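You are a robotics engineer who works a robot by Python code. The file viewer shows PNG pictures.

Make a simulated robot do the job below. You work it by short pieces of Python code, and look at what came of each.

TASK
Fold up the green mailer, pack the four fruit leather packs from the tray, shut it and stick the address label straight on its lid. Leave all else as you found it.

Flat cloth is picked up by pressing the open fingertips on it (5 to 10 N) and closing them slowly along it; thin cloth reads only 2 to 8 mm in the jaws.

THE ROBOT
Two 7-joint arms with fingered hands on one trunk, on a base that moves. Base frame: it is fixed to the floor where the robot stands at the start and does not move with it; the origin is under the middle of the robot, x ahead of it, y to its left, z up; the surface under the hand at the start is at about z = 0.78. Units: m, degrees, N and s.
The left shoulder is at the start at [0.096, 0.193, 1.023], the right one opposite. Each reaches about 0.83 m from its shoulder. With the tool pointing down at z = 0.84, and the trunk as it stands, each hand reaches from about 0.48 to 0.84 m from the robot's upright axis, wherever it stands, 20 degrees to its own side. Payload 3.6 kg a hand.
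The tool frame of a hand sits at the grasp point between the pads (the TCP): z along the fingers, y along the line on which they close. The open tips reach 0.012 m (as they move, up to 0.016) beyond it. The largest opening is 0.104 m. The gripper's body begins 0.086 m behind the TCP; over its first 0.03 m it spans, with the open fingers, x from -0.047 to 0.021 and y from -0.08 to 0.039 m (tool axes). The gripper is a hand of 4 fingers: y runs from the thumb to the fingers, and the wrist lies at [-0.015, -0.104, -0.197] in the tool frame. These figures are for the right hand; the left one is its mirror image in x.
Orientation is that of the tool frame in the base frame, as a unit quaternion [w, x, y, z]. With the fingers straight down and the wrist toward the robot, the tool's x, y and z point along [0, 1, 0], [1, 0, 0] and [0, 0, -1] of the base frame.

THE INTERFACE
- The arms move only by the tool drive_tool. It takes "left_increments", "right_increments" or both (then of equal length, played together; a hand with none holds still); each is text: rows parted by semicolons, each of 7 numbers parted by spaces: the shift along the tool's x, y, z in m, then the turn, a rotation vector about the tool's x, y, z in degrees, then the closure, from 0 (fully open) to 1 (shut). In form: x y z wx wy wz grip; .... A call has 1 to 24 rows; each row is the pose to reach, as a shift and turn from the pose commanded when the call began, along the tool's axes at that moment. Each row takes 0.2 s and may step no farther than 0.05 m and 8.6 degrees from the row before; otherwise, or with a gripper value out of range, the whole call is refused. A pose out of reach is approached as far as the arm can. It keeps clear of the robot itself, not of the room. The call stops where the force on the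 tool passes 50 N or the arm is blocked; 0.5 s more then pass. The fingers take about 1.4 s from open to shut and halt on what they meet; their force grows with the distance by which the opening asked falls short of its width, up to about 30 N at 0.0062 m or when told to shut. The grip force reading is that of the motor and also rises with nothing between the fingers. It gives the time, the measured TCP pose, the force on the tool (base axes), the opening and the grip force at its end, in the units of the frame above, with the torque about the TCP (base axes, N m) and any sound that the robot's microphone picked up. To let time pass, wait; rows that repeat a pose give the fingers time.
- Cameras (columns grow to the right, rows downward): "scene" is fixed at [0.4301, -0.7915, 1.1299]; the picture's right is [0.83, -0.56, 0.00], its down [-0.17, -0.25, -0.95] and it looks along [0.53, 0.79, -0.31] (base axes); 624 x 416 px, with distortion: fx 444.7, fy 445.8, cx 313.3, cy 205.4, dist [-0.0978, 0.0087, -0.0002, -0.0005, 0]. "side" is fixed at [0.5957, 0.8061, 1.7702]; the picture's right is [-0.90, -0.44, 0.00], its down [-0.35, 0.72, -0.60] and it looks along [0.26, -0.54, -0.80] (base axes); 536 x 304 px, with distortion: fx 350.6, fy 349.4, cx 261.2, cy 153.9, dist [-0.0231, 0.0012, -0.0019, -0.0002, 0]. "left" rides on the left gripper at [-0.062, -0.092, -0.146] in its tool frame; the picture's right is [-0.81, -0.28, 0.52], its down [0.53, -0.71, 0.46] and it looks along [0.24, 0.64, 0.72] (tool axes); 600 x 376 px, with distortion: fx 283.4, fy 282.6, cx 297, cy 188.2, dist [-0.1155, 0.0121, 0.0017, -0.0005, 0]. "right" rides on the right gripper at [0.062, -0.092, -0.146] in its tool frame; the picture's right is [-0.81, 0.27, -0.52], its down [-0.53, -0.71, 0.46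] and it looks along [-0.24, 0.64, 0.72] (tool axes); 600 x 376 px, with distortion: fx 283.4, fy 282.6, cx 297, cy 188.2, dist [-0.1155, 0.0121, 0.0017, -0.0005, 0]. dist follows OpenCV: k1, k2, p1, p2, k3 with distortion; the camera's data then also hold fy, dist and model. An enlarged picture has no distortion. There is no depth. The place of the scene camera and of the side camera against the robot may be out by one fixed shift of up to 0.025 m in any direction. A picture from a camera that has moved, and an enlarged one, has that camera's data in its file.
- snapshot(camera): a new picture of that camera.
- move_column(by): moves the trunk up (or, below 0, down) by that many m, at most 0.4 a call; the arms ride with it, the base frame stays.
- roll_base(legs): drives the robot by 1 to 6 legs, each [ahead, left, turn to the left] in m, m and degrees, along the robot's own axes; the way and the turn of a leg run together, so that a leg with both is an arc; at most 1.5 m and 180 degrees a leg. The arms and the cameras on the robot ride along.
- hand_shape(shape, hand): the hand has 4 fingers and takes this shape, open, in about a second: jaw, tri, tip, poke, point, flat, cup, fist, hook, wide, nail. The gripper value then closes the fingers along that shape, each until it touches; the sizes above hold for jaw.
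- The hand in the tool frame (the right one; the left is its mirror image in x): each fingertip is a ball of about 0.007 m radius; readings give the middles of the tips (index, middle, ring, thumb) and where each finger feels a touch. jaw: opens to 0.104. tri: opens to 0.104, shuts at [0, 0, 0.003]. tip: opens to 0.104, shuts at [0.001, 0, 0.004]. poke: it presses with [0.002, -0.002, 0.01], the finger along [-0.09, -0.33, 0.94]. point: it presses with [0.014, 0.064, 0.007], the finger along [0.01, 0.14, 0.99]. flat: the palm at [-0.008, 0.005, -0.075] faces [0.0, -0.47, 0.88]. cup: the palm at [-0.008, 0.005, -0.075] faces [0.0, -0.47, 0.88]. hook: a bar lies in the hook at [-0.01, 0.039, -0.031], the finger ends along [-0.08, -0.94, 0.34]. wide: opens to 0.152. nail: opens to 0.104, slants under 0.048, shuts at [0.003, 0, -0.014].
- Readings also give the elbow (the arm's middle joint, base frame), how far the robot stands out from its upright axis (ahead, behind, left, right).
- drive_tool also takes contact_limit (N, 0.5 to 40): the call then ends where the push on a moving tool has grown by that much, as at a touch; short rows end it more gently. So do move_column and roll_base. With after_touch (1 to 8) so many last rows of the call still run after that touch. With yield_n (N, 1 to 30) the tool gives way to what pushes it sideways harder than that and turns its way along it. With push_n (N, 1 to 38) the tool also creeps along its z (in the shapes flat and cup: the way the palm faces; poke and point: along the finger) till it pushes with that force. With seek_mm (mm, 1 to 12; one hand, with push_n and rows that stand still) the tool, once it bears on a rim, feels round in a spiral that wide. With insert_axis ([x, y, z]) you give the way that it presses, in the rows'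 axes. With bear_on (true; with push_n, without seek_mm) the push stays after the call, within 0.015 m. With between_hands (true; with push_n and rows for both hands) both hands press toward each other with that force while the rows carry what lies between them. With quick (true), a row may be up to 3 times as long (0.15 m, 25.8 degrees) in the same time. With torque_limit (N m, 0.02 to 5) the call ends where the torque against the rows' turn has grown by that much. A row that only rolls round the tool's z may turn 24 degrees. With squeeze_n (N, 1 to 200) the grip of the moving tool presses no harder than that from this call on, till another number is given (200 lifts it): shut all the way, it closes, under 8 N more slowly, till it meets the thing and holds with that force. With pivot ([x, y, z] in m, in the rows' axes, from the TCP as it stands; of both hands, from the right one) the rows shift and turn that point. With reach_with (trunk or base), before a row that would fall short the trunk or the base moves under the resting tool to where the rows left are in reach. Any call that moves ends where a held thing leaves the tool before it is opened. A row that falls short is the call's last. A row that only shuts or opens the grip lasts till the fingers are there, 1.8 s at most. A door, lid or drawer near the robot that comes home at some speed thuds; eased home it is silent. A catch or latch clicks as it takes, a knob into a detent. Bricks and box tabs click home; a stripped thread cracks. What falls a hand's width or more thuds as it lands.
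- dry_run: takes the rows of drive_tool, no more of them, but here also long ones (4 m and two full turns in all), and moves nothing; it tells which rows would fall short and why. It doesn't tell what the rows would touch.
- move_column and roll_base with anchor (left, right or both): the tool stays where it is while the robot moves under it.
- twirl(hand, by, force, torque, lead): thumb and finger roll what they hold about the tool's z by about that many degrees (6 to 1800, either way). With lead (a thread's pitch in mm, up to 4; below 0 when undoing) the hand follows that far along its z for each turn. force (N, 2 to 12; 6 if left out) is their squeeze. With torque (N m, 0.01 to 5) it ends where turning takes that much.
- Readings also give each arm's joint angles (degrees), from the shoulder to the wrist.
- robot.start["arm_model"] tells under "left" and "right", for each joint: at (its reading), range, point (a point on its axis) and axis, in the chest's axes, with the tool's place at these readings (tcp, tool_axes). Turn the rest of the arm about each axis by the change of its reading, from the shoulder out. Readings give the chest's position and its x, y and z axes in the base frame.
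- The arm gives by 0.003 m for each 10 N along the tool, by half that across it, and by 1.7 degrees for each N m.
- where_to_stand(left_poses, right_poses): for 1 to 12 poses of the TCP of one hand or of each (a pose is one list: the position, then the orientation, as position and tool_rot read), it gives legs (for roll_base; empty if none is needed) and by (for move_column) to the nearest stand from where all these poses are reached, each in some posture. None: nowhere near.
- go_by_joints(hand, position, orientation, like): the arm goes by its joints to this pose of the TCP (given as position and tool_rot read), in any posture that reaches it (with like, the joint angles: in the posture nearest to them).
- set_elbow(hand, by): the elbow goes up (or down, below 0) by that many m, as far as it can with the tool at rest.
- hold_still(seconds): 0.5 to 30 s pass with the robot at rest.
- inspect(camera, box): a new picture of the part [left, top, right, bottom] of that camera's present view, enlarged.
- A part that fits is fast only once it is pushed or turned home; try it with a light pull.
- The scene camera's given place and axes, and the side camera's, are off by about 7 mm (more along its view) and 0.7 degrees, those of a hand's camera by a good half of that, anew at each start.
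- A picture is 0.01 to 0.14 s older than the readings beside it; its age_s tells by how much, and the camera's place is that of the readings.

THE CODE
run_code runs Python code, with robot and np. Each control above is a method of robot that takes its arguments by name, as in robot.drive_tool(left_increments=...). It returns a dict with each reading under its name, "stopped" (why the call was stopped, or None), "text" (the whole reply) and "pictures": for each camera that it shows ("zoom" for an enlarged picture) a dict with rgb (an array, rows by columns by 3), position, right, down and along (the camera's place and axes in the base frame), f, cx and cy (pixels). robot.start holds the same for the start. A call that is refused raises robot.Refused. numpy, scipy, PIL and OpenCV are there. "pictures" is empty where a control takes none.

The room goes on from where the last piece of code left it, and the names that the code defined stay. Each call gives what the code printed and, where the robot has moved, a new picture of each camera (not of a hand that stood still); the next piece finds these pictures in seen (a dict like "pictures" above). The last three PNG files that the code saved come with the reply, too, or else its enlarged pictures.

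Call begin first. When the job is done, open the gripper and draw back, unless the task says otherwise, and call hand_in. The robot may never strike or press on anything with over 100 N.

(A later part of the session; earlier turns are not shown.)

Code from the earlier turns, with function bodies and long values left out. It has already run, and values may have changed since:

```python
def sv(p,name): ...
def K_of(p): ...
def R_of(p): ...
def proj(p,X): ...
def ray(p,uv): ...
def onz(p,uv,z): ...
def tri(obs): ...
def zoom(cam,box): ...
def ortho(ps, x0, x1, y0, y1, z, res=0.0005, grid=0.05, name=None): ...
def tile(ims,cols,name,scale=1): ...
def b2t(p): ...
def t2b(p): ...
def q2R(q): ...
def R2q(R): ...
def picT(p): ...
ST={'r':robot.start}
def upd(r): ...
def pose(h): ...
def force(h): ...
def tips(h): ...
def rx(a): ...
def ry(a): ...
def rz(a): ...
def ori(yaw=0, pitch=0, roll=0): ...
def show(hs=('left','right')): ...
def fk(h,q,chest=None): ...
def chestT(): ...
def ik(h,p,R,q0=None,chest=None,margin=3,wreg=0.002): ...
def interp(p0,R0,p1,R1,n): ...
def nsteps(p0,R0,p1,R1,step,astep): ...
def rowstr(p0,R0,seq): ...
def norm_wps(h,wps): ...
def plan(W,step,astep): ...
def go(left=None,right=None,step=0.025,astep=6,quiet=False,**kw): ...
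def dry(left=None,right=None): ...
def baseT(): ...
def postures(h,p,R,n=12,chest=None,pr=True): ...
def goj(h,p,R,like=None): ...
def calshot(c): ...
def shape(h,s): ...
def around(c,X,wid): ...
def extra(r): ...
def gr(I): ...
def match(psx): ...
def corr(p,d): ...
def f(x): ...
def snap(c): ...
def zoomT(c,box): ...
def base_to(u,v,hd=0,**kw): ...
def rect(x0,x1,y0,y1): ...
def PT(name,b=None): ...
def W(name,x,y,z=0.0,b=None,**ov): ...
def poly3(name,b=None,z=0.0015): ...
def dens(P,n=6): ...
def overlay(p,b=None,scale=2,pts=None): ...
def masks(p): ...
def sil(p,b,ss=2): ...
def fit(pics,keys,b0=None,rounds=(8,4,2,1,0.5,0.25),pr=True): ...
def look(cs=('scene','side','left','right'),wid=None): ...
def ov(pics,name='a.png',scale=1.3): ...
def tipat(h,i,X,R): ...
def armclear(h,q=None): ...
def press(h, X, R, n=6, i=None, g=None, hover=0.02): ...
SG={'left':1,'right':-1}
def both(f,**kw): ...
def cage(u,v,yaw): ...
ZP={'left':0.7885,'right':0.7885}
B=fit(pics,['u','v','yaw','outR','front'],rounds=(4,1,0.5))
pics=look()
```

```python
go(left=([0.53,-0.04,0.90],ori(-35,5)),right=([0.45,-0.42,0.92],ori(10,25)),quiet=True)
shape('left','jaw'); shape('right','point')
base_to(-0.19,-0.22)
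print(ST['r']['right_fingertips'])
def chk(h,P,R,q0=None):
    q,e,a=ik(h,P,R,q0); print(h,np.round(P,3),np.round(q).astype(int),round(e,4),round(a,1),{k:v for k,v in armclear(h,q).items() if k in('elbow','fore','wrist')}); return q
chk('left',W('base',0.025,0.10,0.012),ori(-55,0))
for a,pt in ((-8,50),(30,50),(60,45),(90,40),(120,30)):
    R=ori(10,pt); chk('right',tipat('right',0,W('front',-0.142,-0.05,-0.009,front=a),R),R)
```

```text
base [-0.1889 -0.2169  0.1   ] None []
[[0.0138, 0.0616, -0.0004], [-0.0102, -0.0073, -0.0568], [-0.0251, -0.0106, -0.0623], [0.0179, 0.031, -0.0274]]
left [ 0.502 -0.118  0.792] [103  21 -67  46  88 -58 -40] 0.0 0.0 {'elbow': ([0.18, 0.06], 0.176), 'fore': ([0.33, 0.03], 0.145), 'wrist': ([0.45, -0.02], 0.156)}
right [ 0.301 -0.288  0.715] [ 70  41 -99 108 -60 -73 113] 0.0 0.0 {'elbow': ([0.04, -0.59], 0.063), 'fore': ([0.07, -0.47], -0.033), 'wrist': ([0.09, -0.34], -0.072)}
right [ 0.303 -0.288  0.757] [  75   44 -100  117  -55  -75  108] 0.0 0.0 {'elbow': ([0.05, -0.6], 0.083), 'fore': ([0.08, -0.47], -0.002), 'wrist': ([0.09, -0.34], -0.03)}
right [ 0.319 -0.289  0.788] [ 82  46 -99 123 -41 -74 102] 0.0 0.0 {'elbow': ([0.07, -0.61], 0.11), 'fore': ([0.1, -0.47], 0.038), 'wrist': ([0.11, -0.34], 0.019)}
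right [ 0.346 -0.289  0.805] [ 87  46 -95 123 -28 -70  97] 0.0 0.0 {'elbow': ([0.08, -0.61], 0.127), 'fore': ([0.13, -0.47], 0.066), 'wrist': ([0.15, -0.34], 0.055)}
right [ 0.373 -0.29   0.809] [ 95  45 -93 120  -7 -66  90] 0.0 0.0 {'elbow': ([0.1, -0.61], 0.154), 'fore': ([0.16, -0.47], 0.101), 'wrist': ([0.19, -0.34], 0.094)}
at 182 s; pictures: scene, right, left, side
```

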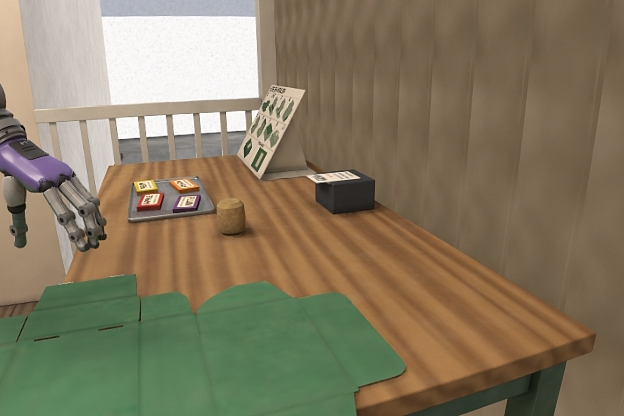

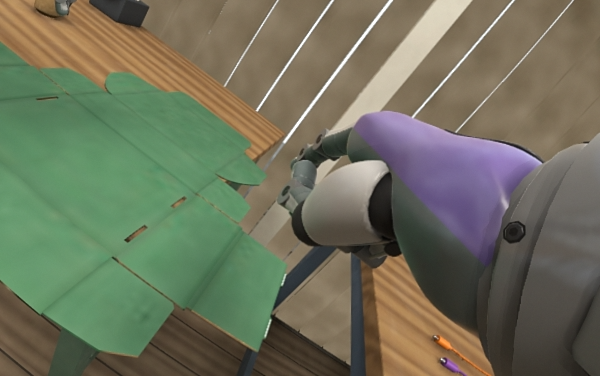

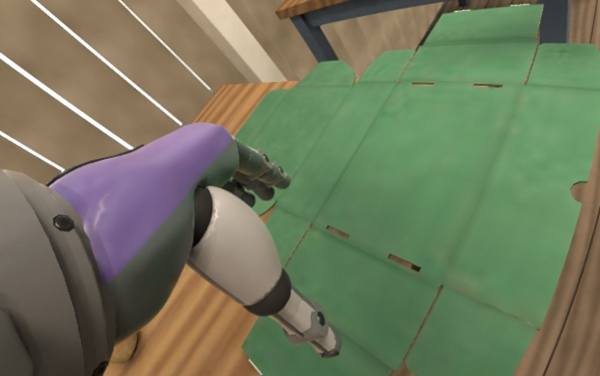

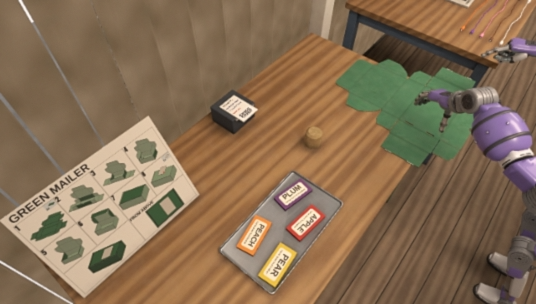

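```python
go(left=(W('base',0.025,0.10,0.07),ori(-55,1.5)),quiet=True)
press('left',W('base',0.025,0.10,0.0135),ori(-55,1.5),n=10)
R=ori(12,58)
go(right=[(tipat('right',0,[0.28,-0.30,0.90],R),R),(tipat('right',0,[0.28,-0.27,0.755],R),R),(tipat('right',0,W('front',-0.142,-0.05,-0.026,front=0),R),R)])
print(tips('right'))
tile([around('side',tips('right')[0],100),snap('right')],2,'a.png')
```

```text
>> ['left_touch: [-, -, -, [-0.0002, -0.0599, 0.0074]]']
   STOPPED stopped in row 10 (left hand): the force on the tool changed by as much as was asked; the commanded pose now lies on the row's line, as far along as the tool got
   >> ['left_still pressing with: 10', 'left_touch: [-, [0.0081, 0.0611, 0.0112], -, [0.0002, -0.0601, 0.0067]]']
left p [ 0.5028 -0.1182  0.7917] z [ 0.03 -0.02 -1.  ] y [ 0.58 -0.82  0.03] F [-1.1  1.1  9.5] gap 0.1011 gf 0.0 q [102  22 -67  48  90 -56 -40] elb [0.18 0.07 1.01]
  t 187.9 stopped None {'left_touch': [None, [0.0081, 0.0611, 0.0112], None, [0.0002, -0.0601, 0.0067]]}
   >> ['left_still pressing with: 10', 'left_touch: [-, [0.008, 0.0638, 0.0109], -, [-0.0031, -0.0632, 0.0082]]']
right p [ 0.3068 -0.288   0.7035] z [ 0.83  0.18 -0.53] y [0.52 0.11 0.85] F [-0.9 -0.9 -0.4] gap 0.0 gf 0.1 q [  70   38 -103   98  -71  -76  124] elb [ 0.05 -0.58  0.89]
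  t 191.8 stopped None {'left_touch': [None, [0.008, 0.0638, 0.0109], None, [-0.0031, -0.0632, 0.0082]]}
[[ 0.3357 -0.2678  0.7559]
 [ 0.2581 -0.3088  0.7276]
 [ 0.255  -0.3247  0.7277]
 [ 0.2966 -0.2719  0.7443]]
at 192 s; pictures: scene, right, left, side, a.png
```

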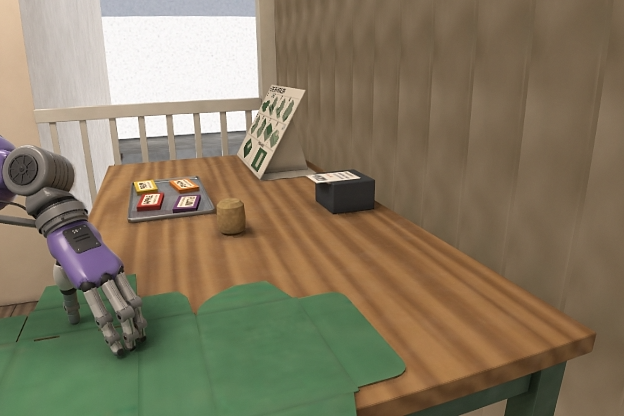

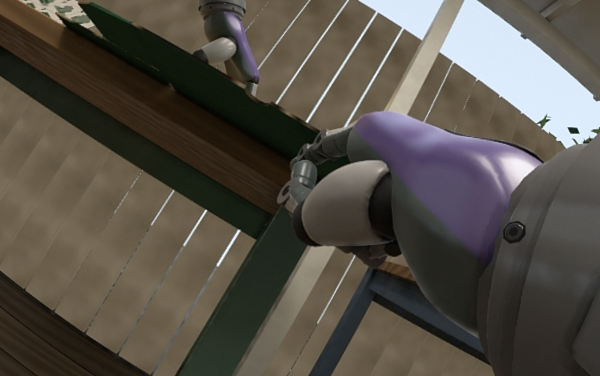

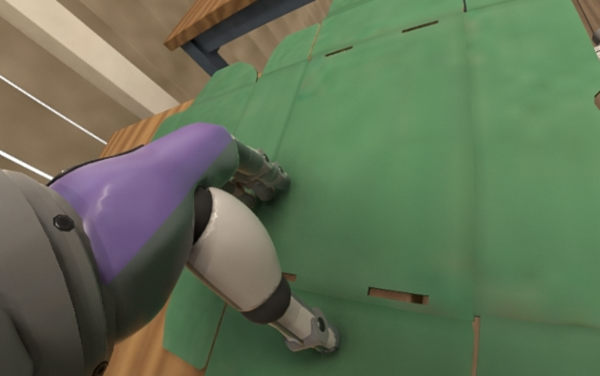

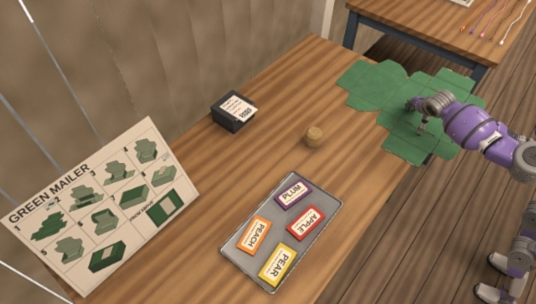

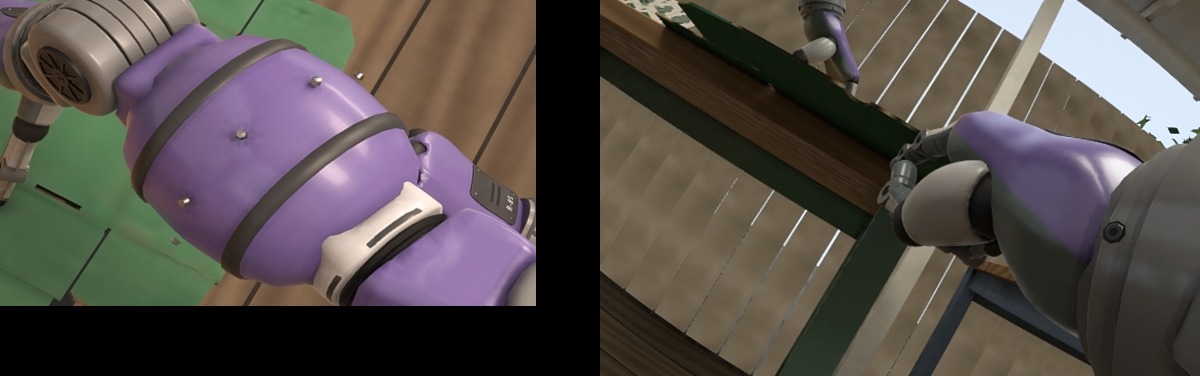

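```python
def fw(a,off=-0.0095,r=0.14):
    pt=np.interp(a,[0,45,90,130],[58,52,42,30]); R=ori(12,pt)
    return (tipat('right',0,W('front',-r,-0.05,off,front=a),R),R)
go(right=[fw(a) for a in (-5,5,15,25)],step=0.006)
upd(robot.hold_still(seconds=1)); print(force('right'))
go(right=[fw(a) for a in (35,45,60)],step=0.006)
upd(robot.hold_still(seconds=1)); print(force('right'))
pics=look(('scene','left','right')); B['front']=60; B=fit(pics,['front'],rounds=(4,1))
go(right=[fw(a) for a in (45,30,15,0)],step=0.012)
pics=look(); B=fit(pics,['front','u','v','yaw'],rounds=(4,1)); ov(pics)
```

```text
>> ['left_still pressing with: 10', 'left_touch: [-, [0.007, 0.062, 0.0108], -, [-0.0031, -0.0644, 0.0073]]', 'right_touch: [[0.0129, 0.0665, -0.0195], -, -, -]']
right p [ 0.3079 -0.2886  0.7449] z [ 0.8   0.17 -0.57] y [0.56 0.12 0.82] F [-0.7 -0.2 -2.7] gap 0.0 gf 0.1 q [  74   43 -102  110  -63  -74  115] elb [ 0.05 -0.6   0.91]
  t 196.6 stopped None {'left_touch': [None, [0.007, 0.062, 0.0108], None, [-0.0031, -0.0644, 0.0073]], 'right_touch': [[0.0129, 0.0665, -0.0195], None, None, None]}
[ 0.1919 -0.3649 -2.1   ]
   >> ['left_still pressing with: 10', 'left_touch: [-, [0.0068, 0.0622, 0.0111], -, [-0.0038, -0.0642, 0.0077]]', 'right_touch: [[0.0129, 0.0669, -0.0187], -, -, -]']
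right p [ 0.32   -0.2911  0.781 ] z [ 0.73  0.16 -0.66] y [0.65 0.14 0.75] F [-2.6 -0.9 -4.9] gap 0.0961 gf 0.0 q [ 79  47 -98 120 -49 -70 106] elb [ 0.06 -0.62  0.94]
  t 199.9 stopped None {'left_touch': [None, [0.0068, 0.0622, 0.0111], None, [-0.0038, -0.0642, 0.0077]], 'right_touch': [[0.0129, 0.0669, -0.0187], None, None, None]}
[-1.8508 -1.2746 -2.9   ]
fit {'front': 45.0} 26312
   >> ['left_still pressing with: 10', 'left_touch: [-, [0.008, 0.0606, 0.011], -, [-0.0035, -0.0619, 0.0082]]']
right p [ 0.3114 -0.2903  0.7162] z [ 0.83  0.18 -0.53] y [0.52 0.11 0.85] F [1.4 0.5 0.7] gap 0.0958 gf 0.1 q [  70   40 -102  101  -70  -75  122] elb [ 0.05 -0.59  0.89]
  t 204.8 stopped None {'left_touch': [None, [0.008, 0.0606, 0.011], None, [-0.0035, -0.0619, 0.0082]]}
fit {'front': 7.5, 'u': 0.482, 'v': -0.2215, 'yaw': 1.8} 19673
at 206 s; pictures: scene, right, side, a.png
```

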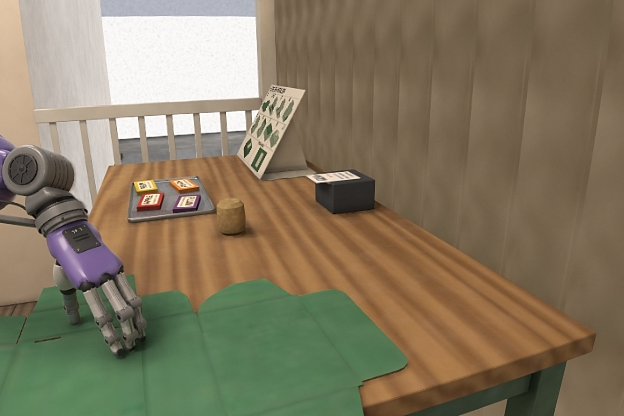

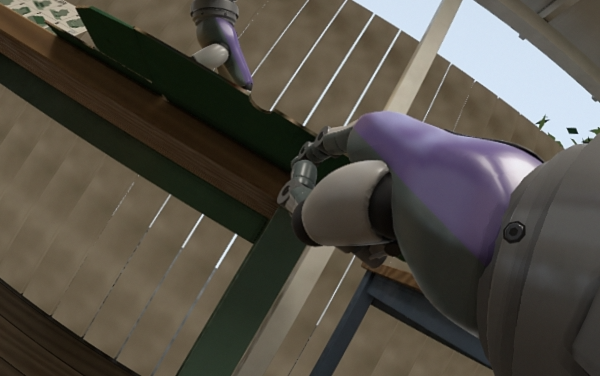

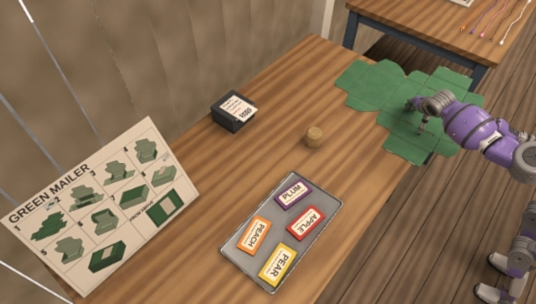

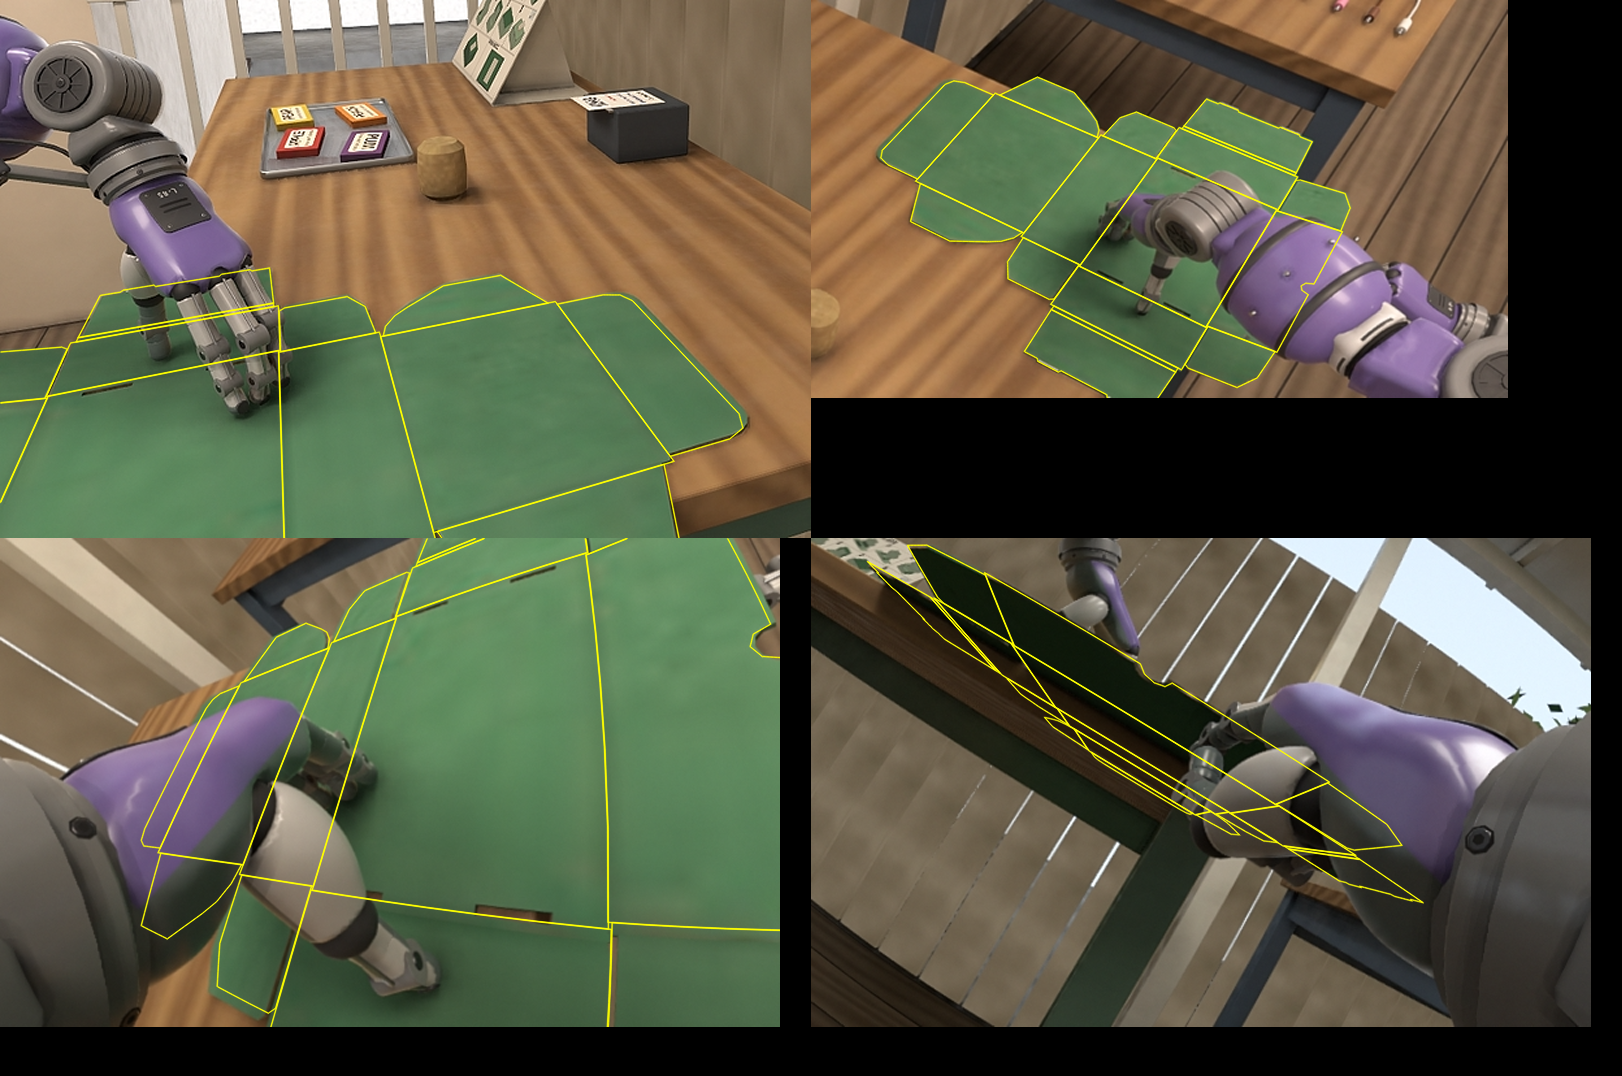

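```python
tile([snap('left')],1,'b.png')
p,R=pose('right'); go(right=(p+[-0.0,0,-0.012],R),quiet=True)
p,R=pose('left'); go(left=(p+[0,0,0.03],R),quiet=True)
pics=look(); B=fit(pics,['front','u','v','yaw'],rounds=(2,0.5))
press('left',W('base',0.028,0.05,0.0135),ori(-65,1.5),n=22)
go(right=[fw(a) for a in (0,15,30,45,60)],step=0.008)
upd(robot.hold_still(seconds=1)); print(force('right'))
pics=look(); B['front']=60; B=fit(pics,['front'],rounds=(4,1)); ov(pics)
```

```text
>> ['left_still pressing with: 10', 'left_touch: [-, [0.0076, 0.0622, 0.011], -, [-0.0047, -0.063, 0.0074]]']
fit {'front': 6.8, 'u': 0.482, 'v': -0.221, 'yaw': 1.7} 20306
   >> ['left_touch: [-, [0.0083, 0.0621, 0.0119], -, [0.0003, -0.0597, 0.0091]]']
   STOPPED stopped in row 10 (left hand): the force on the tool changed by as much as was asked; the commanded pose now lies on the row's line, as far along as the tool got
   >> ['left_still pressing with: 22', 'left_touch: [-, [0.0093, 0.0618, 0.0108], -, [-0.0044, -0.0659, 0.007]]']
left p [ 0.5101 -0.1712  0.7926] z [ 0.02 -0.03 -1.  ] y [ 0.42 -0.91  0.03] F [-4.2  4.2 23. ] gap 0.093 gf 0.0 q [106   5 -61  21  93 -62 -62] elb [ 0.2  -0.02  1.03]
  t 214.9 stopped None {'left_touch': [None, [0.0093, 0.0618, 0.0108], None, [-0.0044, -0.0659, 0.007]]}
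   >> ['left_still pressing with: 22', 'left_touch: [-, [0.0104, 0.0645, 0.0114], -, [-0.0033, -0.0652, 0.007]]', 'right_touch: [[0.0111, 0.0682, 0.0053], -, -, -]']
right p [ 0.327  -0.2975  0.7803] z [ 0.73  0.16 -0.66] y [0.65 0.13 0.75] F [-2.3 -1.4 -4.1] gap 0.0958 gf 0.1 q [ 78  47 -97 118 -49 -68 107] elb [ 0.05 -0.62  0.94]
  t 218.3 stopped None {'left_touch': [None, [0.0104, 0.0645, 0.0114], None, [-0.0033, -0.0652, 0.007]], 'right_touch': [[0.0111, 0.0682, 0.0053], None, None, None]}
[-2.2795  0.0619 -4.    ]
fit {'front': 58.5} 13777
at 220 s; pictures: scene, right, left, side, b.png, a.png
```

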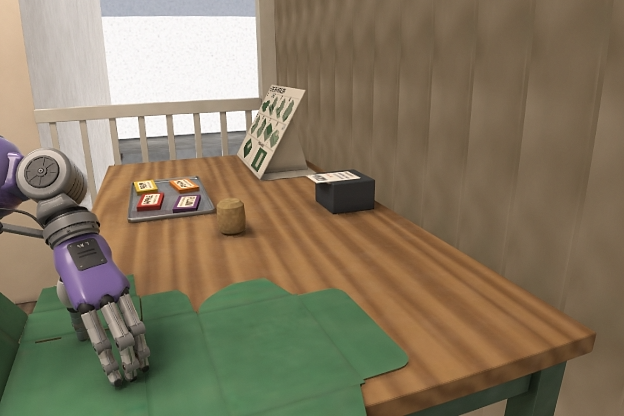

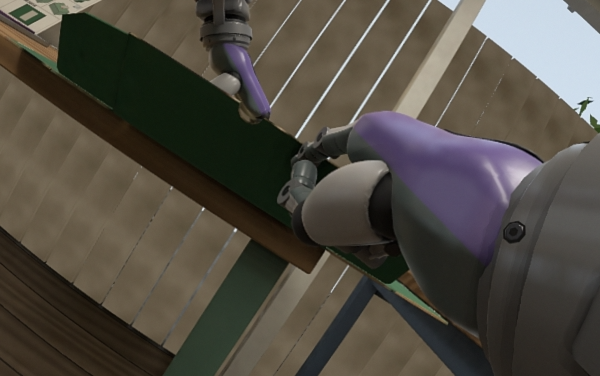

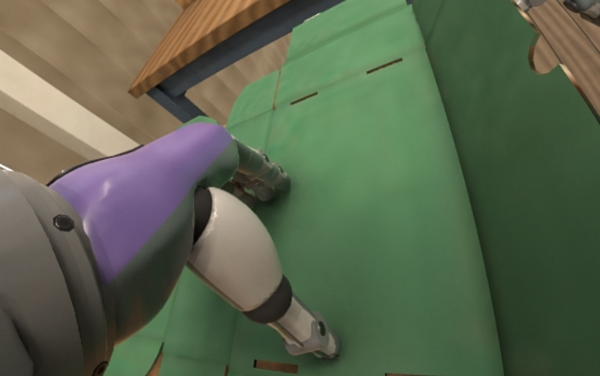

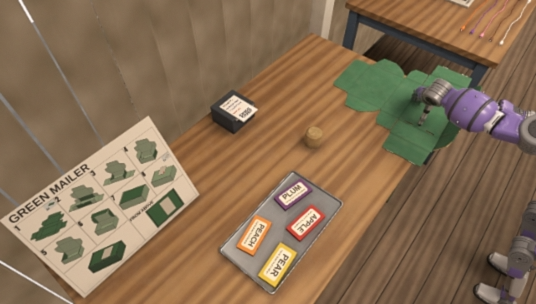

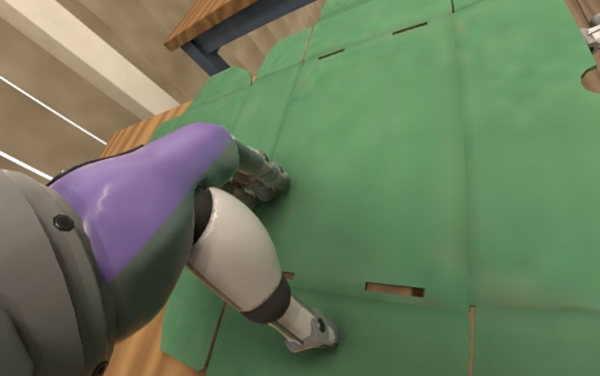

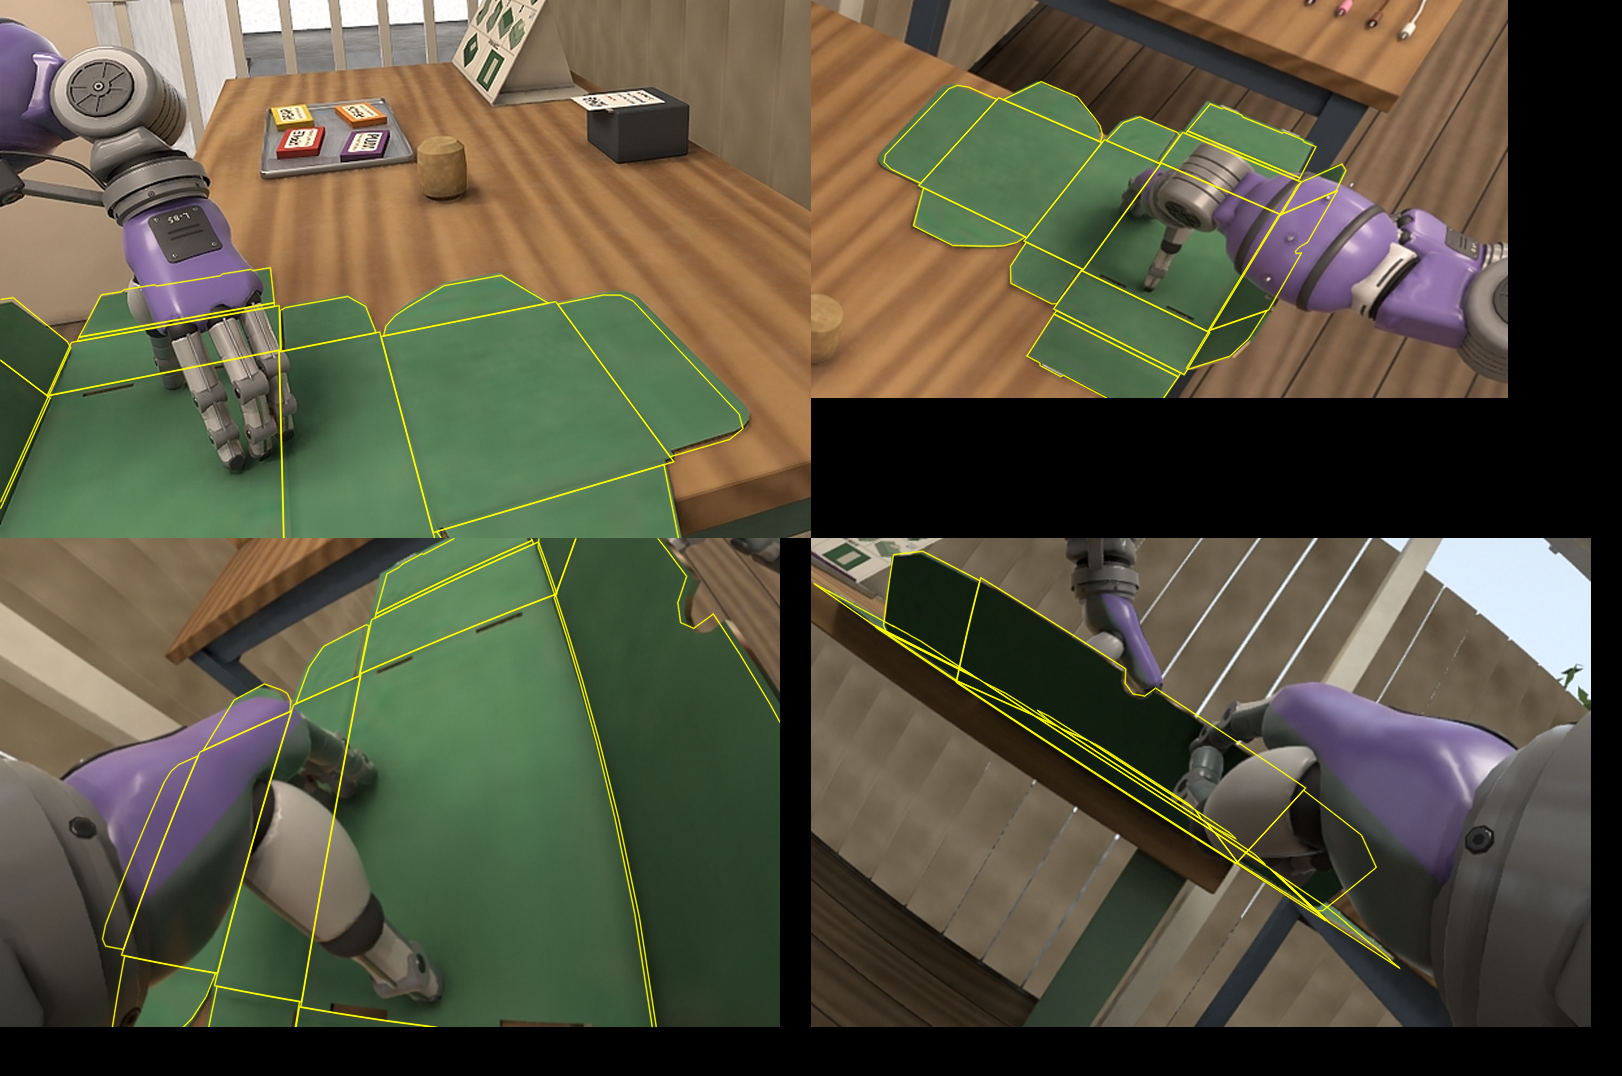

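```python
go(right=[fw(a,r=0.138) for a in (70,80,90,100)],step=0.006)
upd(robot.hold_still(seconds=1)); print(force('right'))
pics=look(('scene','left','right')); B['front']=100; B=fit(pics,['front'],rounds=(4,1)); ov(pics,'b.png')
go(right=[fw(a,r=0.138) for a in (85,70,55,40,25)],step=0.012)
upd(robot.hold_still(seconds=1)); print(force('right'))
pics=look(('scene','left','right'));B['front']=50; B=fit(pics,['front'],rounds=(4,1)); ov(pics)
```

```text
>> ['left_still pressing with: 22', 'left_touch: [-, [0.0092, 0.0618, 0.0121], -, [-0.0031, -0.0671, 0.0071]]', 'right_touch: [[0.0109, 0.0676, 0.0063], -, -, -]']
right p [ 0.3606 -0.2982  0.8024] z [ 0.62  0.14 -0.77] y [0.75 0.16 0.64] F [-4.6 -0.8 -1.2] gap 0.0962 gf 0.1 q [ 88  48 -94 120 -27 -63  98] elb [ 0.08 -0.62  0.97]
  t 224.4 stopped None {'left_touch': [None, [0.0092, 0.0618, 0.0121], None, [-0.0031, -0.0671, 0.0071]], 'right_touch': [[0.0109, 0.0676, 0.0063], None, None, None]}
[-4.1042 -0.8976 -1.4   ]
fit {'front': 98.5} 13930
   >> ['left_still pressing with: 22', 'left_touch: [-, [0.0091, 0.0618, 0.0106], -, [-0.0037, -0.0668, 0.0071]]']
right p [ 0.3168 -0.2969  0.7436] z [ 0.79  0.17 -0.59] y [0.57 0.12 0.81] F [-0.2  0.8 -0.7] gap 0.0962 gf 0.0 q [ 72  44 -99 109 -63 -71 116] elb [ 0.05 -0.61  0.91]
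  t 230.7 stopped None {'left_touch': [None, [0.0091, 0.0618, 0.0106], None, [-0.0037, -0.0668, 0.0071]]}
[ 0.1421 -0.5829  0.1   ]
fit {'front': 71.0} 17560
at 232 s; pictures: scene, right, side, b.png, a.png
```

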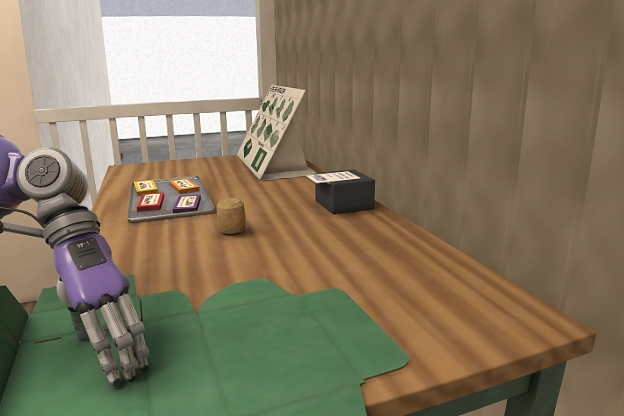

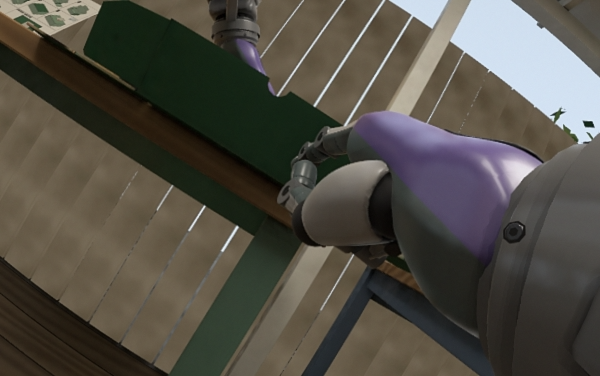

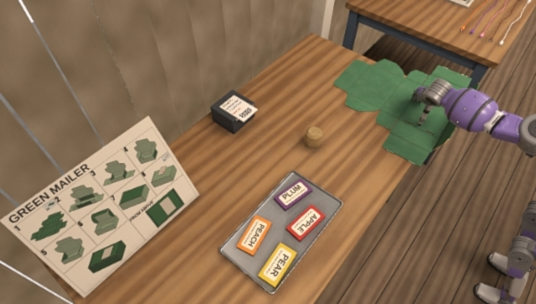

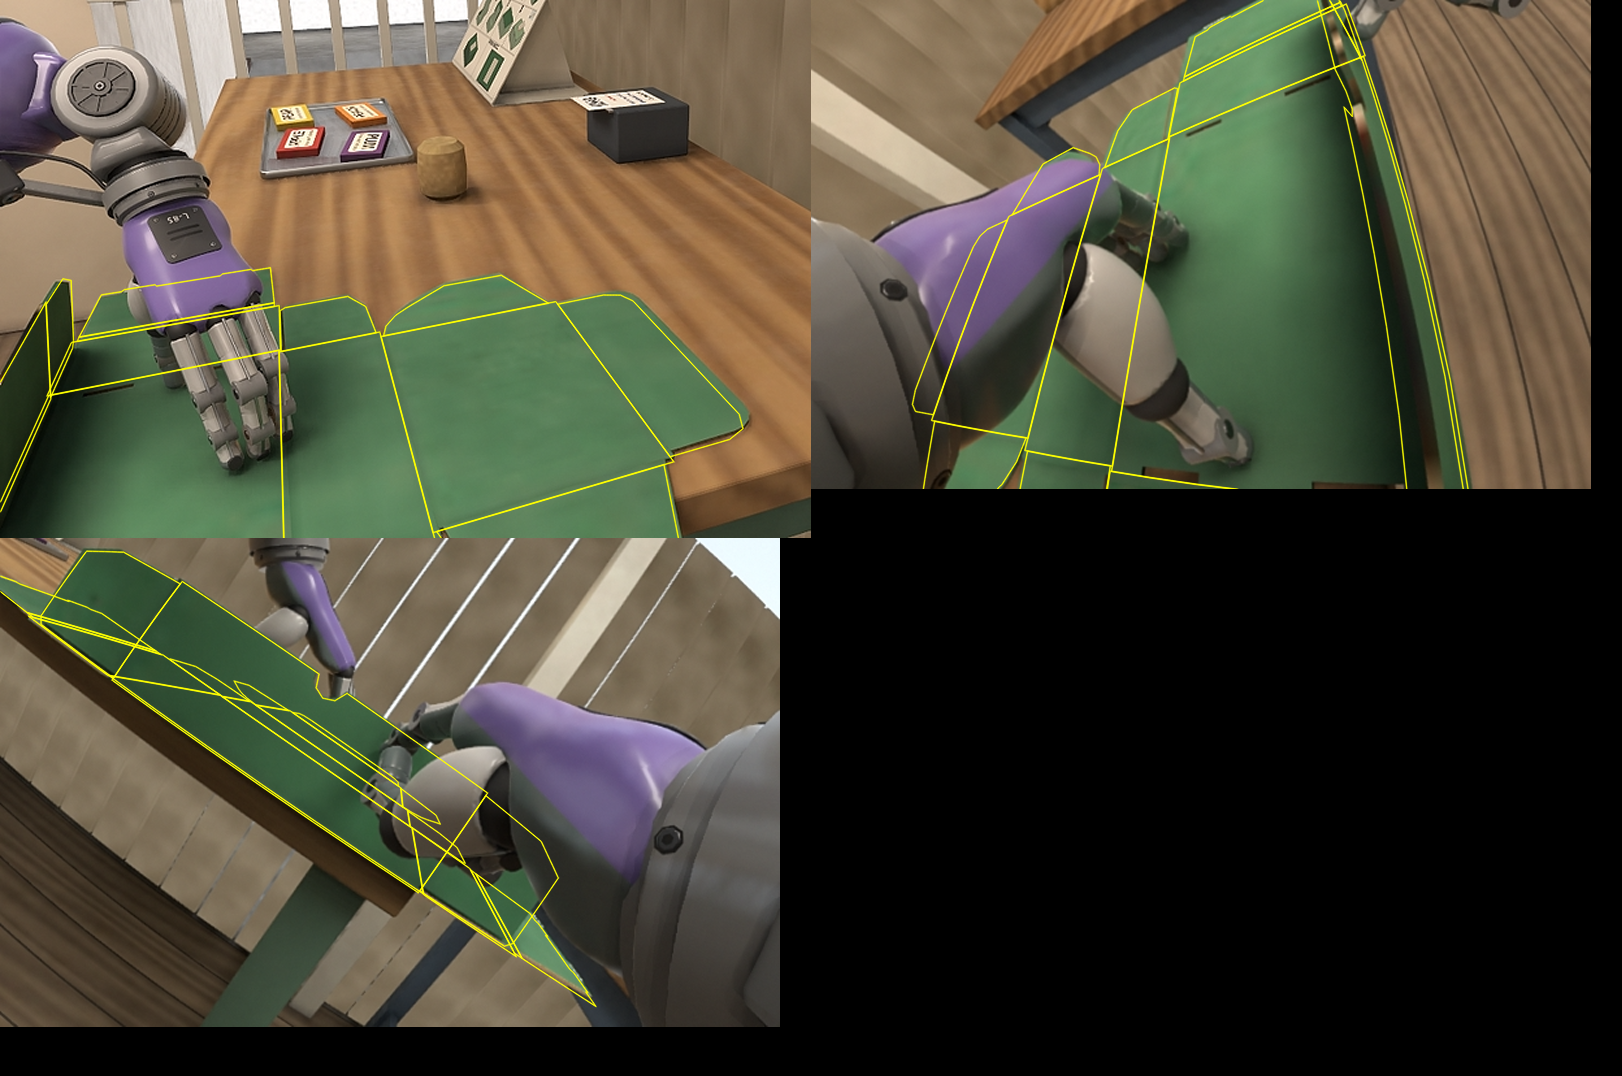

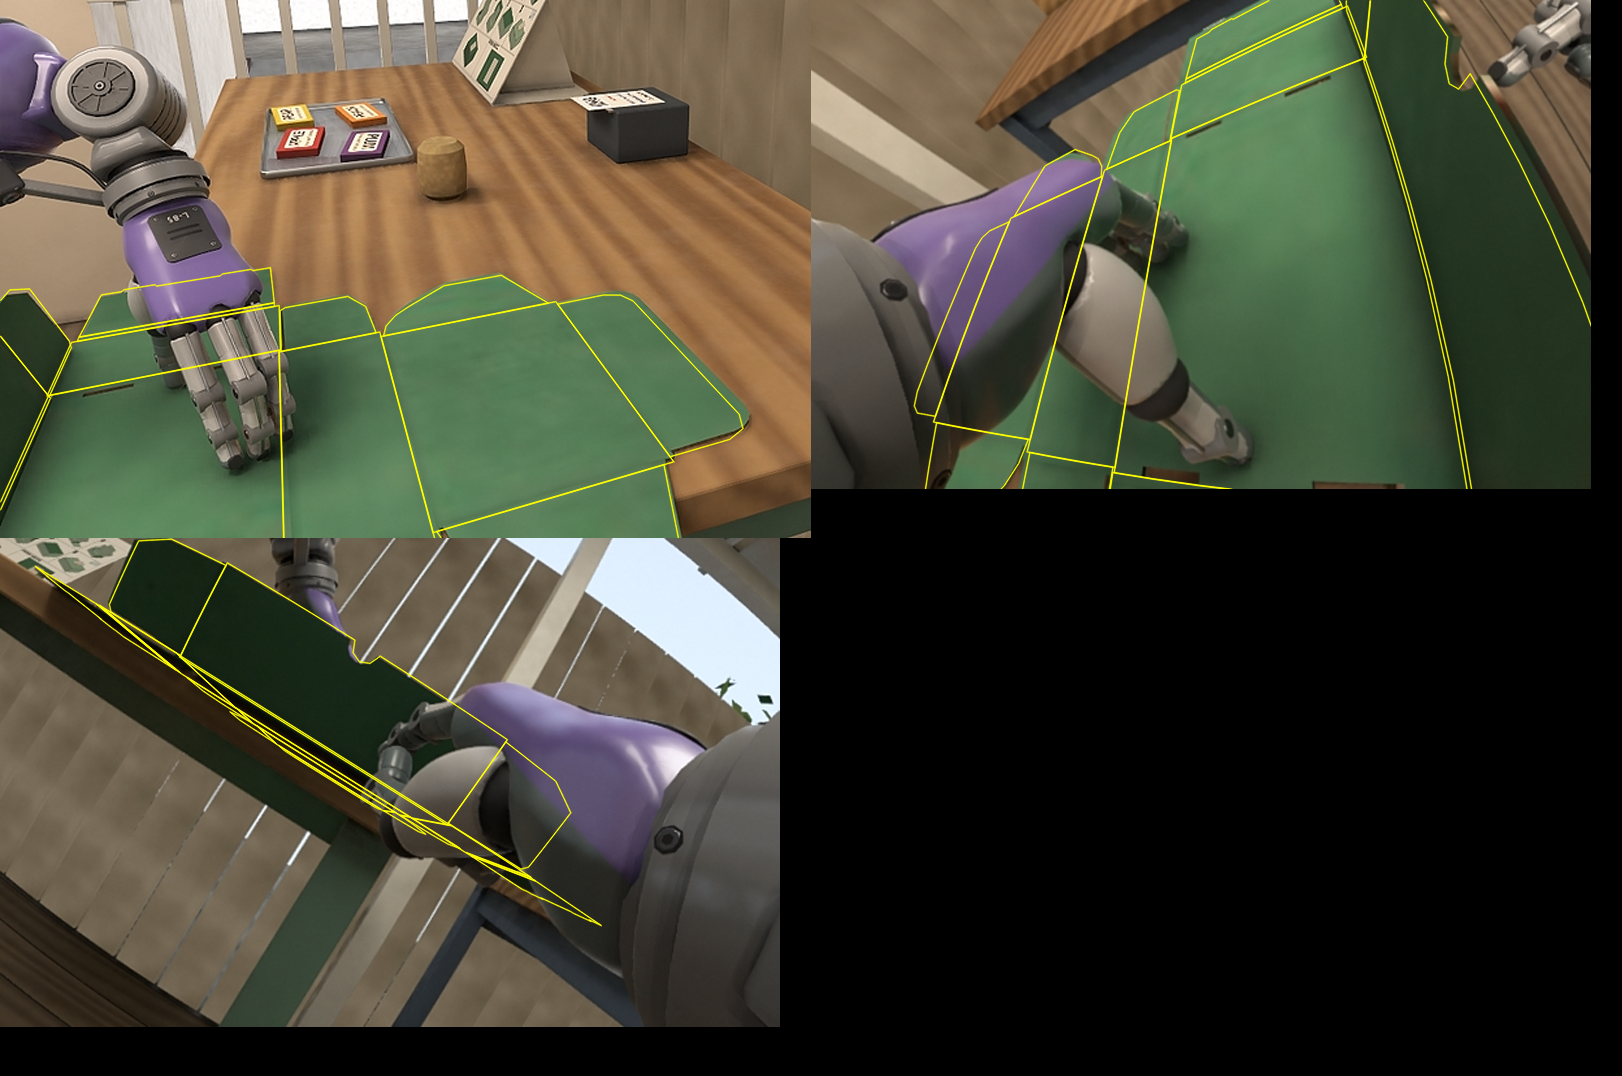

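```python
go(right=[fw(a,r=0.138) for a in (45,60,75,90,100,108,115)],step=0.008)
upd(robot.hold_still(seconds=0.5)); print(force('right'))
pics=look(('scene','left','right')); B['front']=112; B=fit(pics,['front'],rounds=(2,0.5))
go(right=[fw(a,r=0.138) for a in (100,85,70,60)],step=0.012)
p,R=pose('right'); go(right=(p+[-0.03,-0.02,0.06],R))
pics=look();B['front']=85; B=fit(pics,['front','u','v','yaw'],rounds=(2,0.5)); ov(pics)
```

```text
>> ['left_still pressing with: 22', 'left_touch: [-, [0.0087, 0.0625, 0.0123], -, [-0.0029, -0.0659, 0.0075]]', 'right_touch: [[0.0101, 0.0682, 0.0055], -, -, -]']
right p [ 0.3734 -0.2971  0.8026] z [ 0.56  0.12 -0.82] y [0.8  0.17 0.57] F [-2.4  1.1 -0.3] gap 0.0001 gf 0.1 q [ 91  47 -93 118 -17 -61  94] elb [ 0.09 -0.62  0.98]
  t 237.9 stopped None {'left_touch': [None, [0.0087, 0.0625, 0.0123], None, [-0.0029, -0.0659, 0.0075]], 'right_touch': [[0.0101, 0.0682, 0.0055], None, None, None]}
[-3.3695  0.3108 -0.1   ]
fit {'front': 114.2} 15626
   >> ['left_still pressing with: 22', 'left_touch: [-, [0.0079, 0.0624, 0.0112], -, [-0.0036, -0.0663, 0.0069]]']
right p [ 0.3294 -0.2962  0.7824] z [ 0.73  0.15 -0.66] y [0.65 0.14 0.75] F [0.2 0.1 0.3] gap 0.0001 gf 0.1 q [ 78  47 -96 118 -48 -68 106] elb [ 0.06 -0.62  0.94]
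  t 241.6 stopped None {'left_touch': [None, [0.0079, 0.0624, 0.0112], None, [-0.0036, -0.0663, 0.0069]]}
   >> ['left_still pressing with: 22', 'left_touch: [-, [0.0082, 0.0612, 0.011], -, [-0.0034, -0.0664, 0.0072]]']
right p [ 0.2985 -0.3164  0.8428] z [ 0.73  0.15 -0.66] y [0.65 0.14 0.75] F [ 0.6 -0.4  0.2] gap 0.0001 gf 0.1 q [ 81  56 -95 133 -44 -71 100] elb [ 0.04 -0.65  0.97]
  t 242.7 stopped None {'left_touch': [None, [0.0082, 0.0612, 0.011], None, [-0.0034, -0.0664, 0.0072]]}
fit {'front': 81.2, 'u': 0.4825, 'v': -0.2235, 'yaw': 2.2} 11147
at 243 s; pictures: scene, right, side, a.png
```

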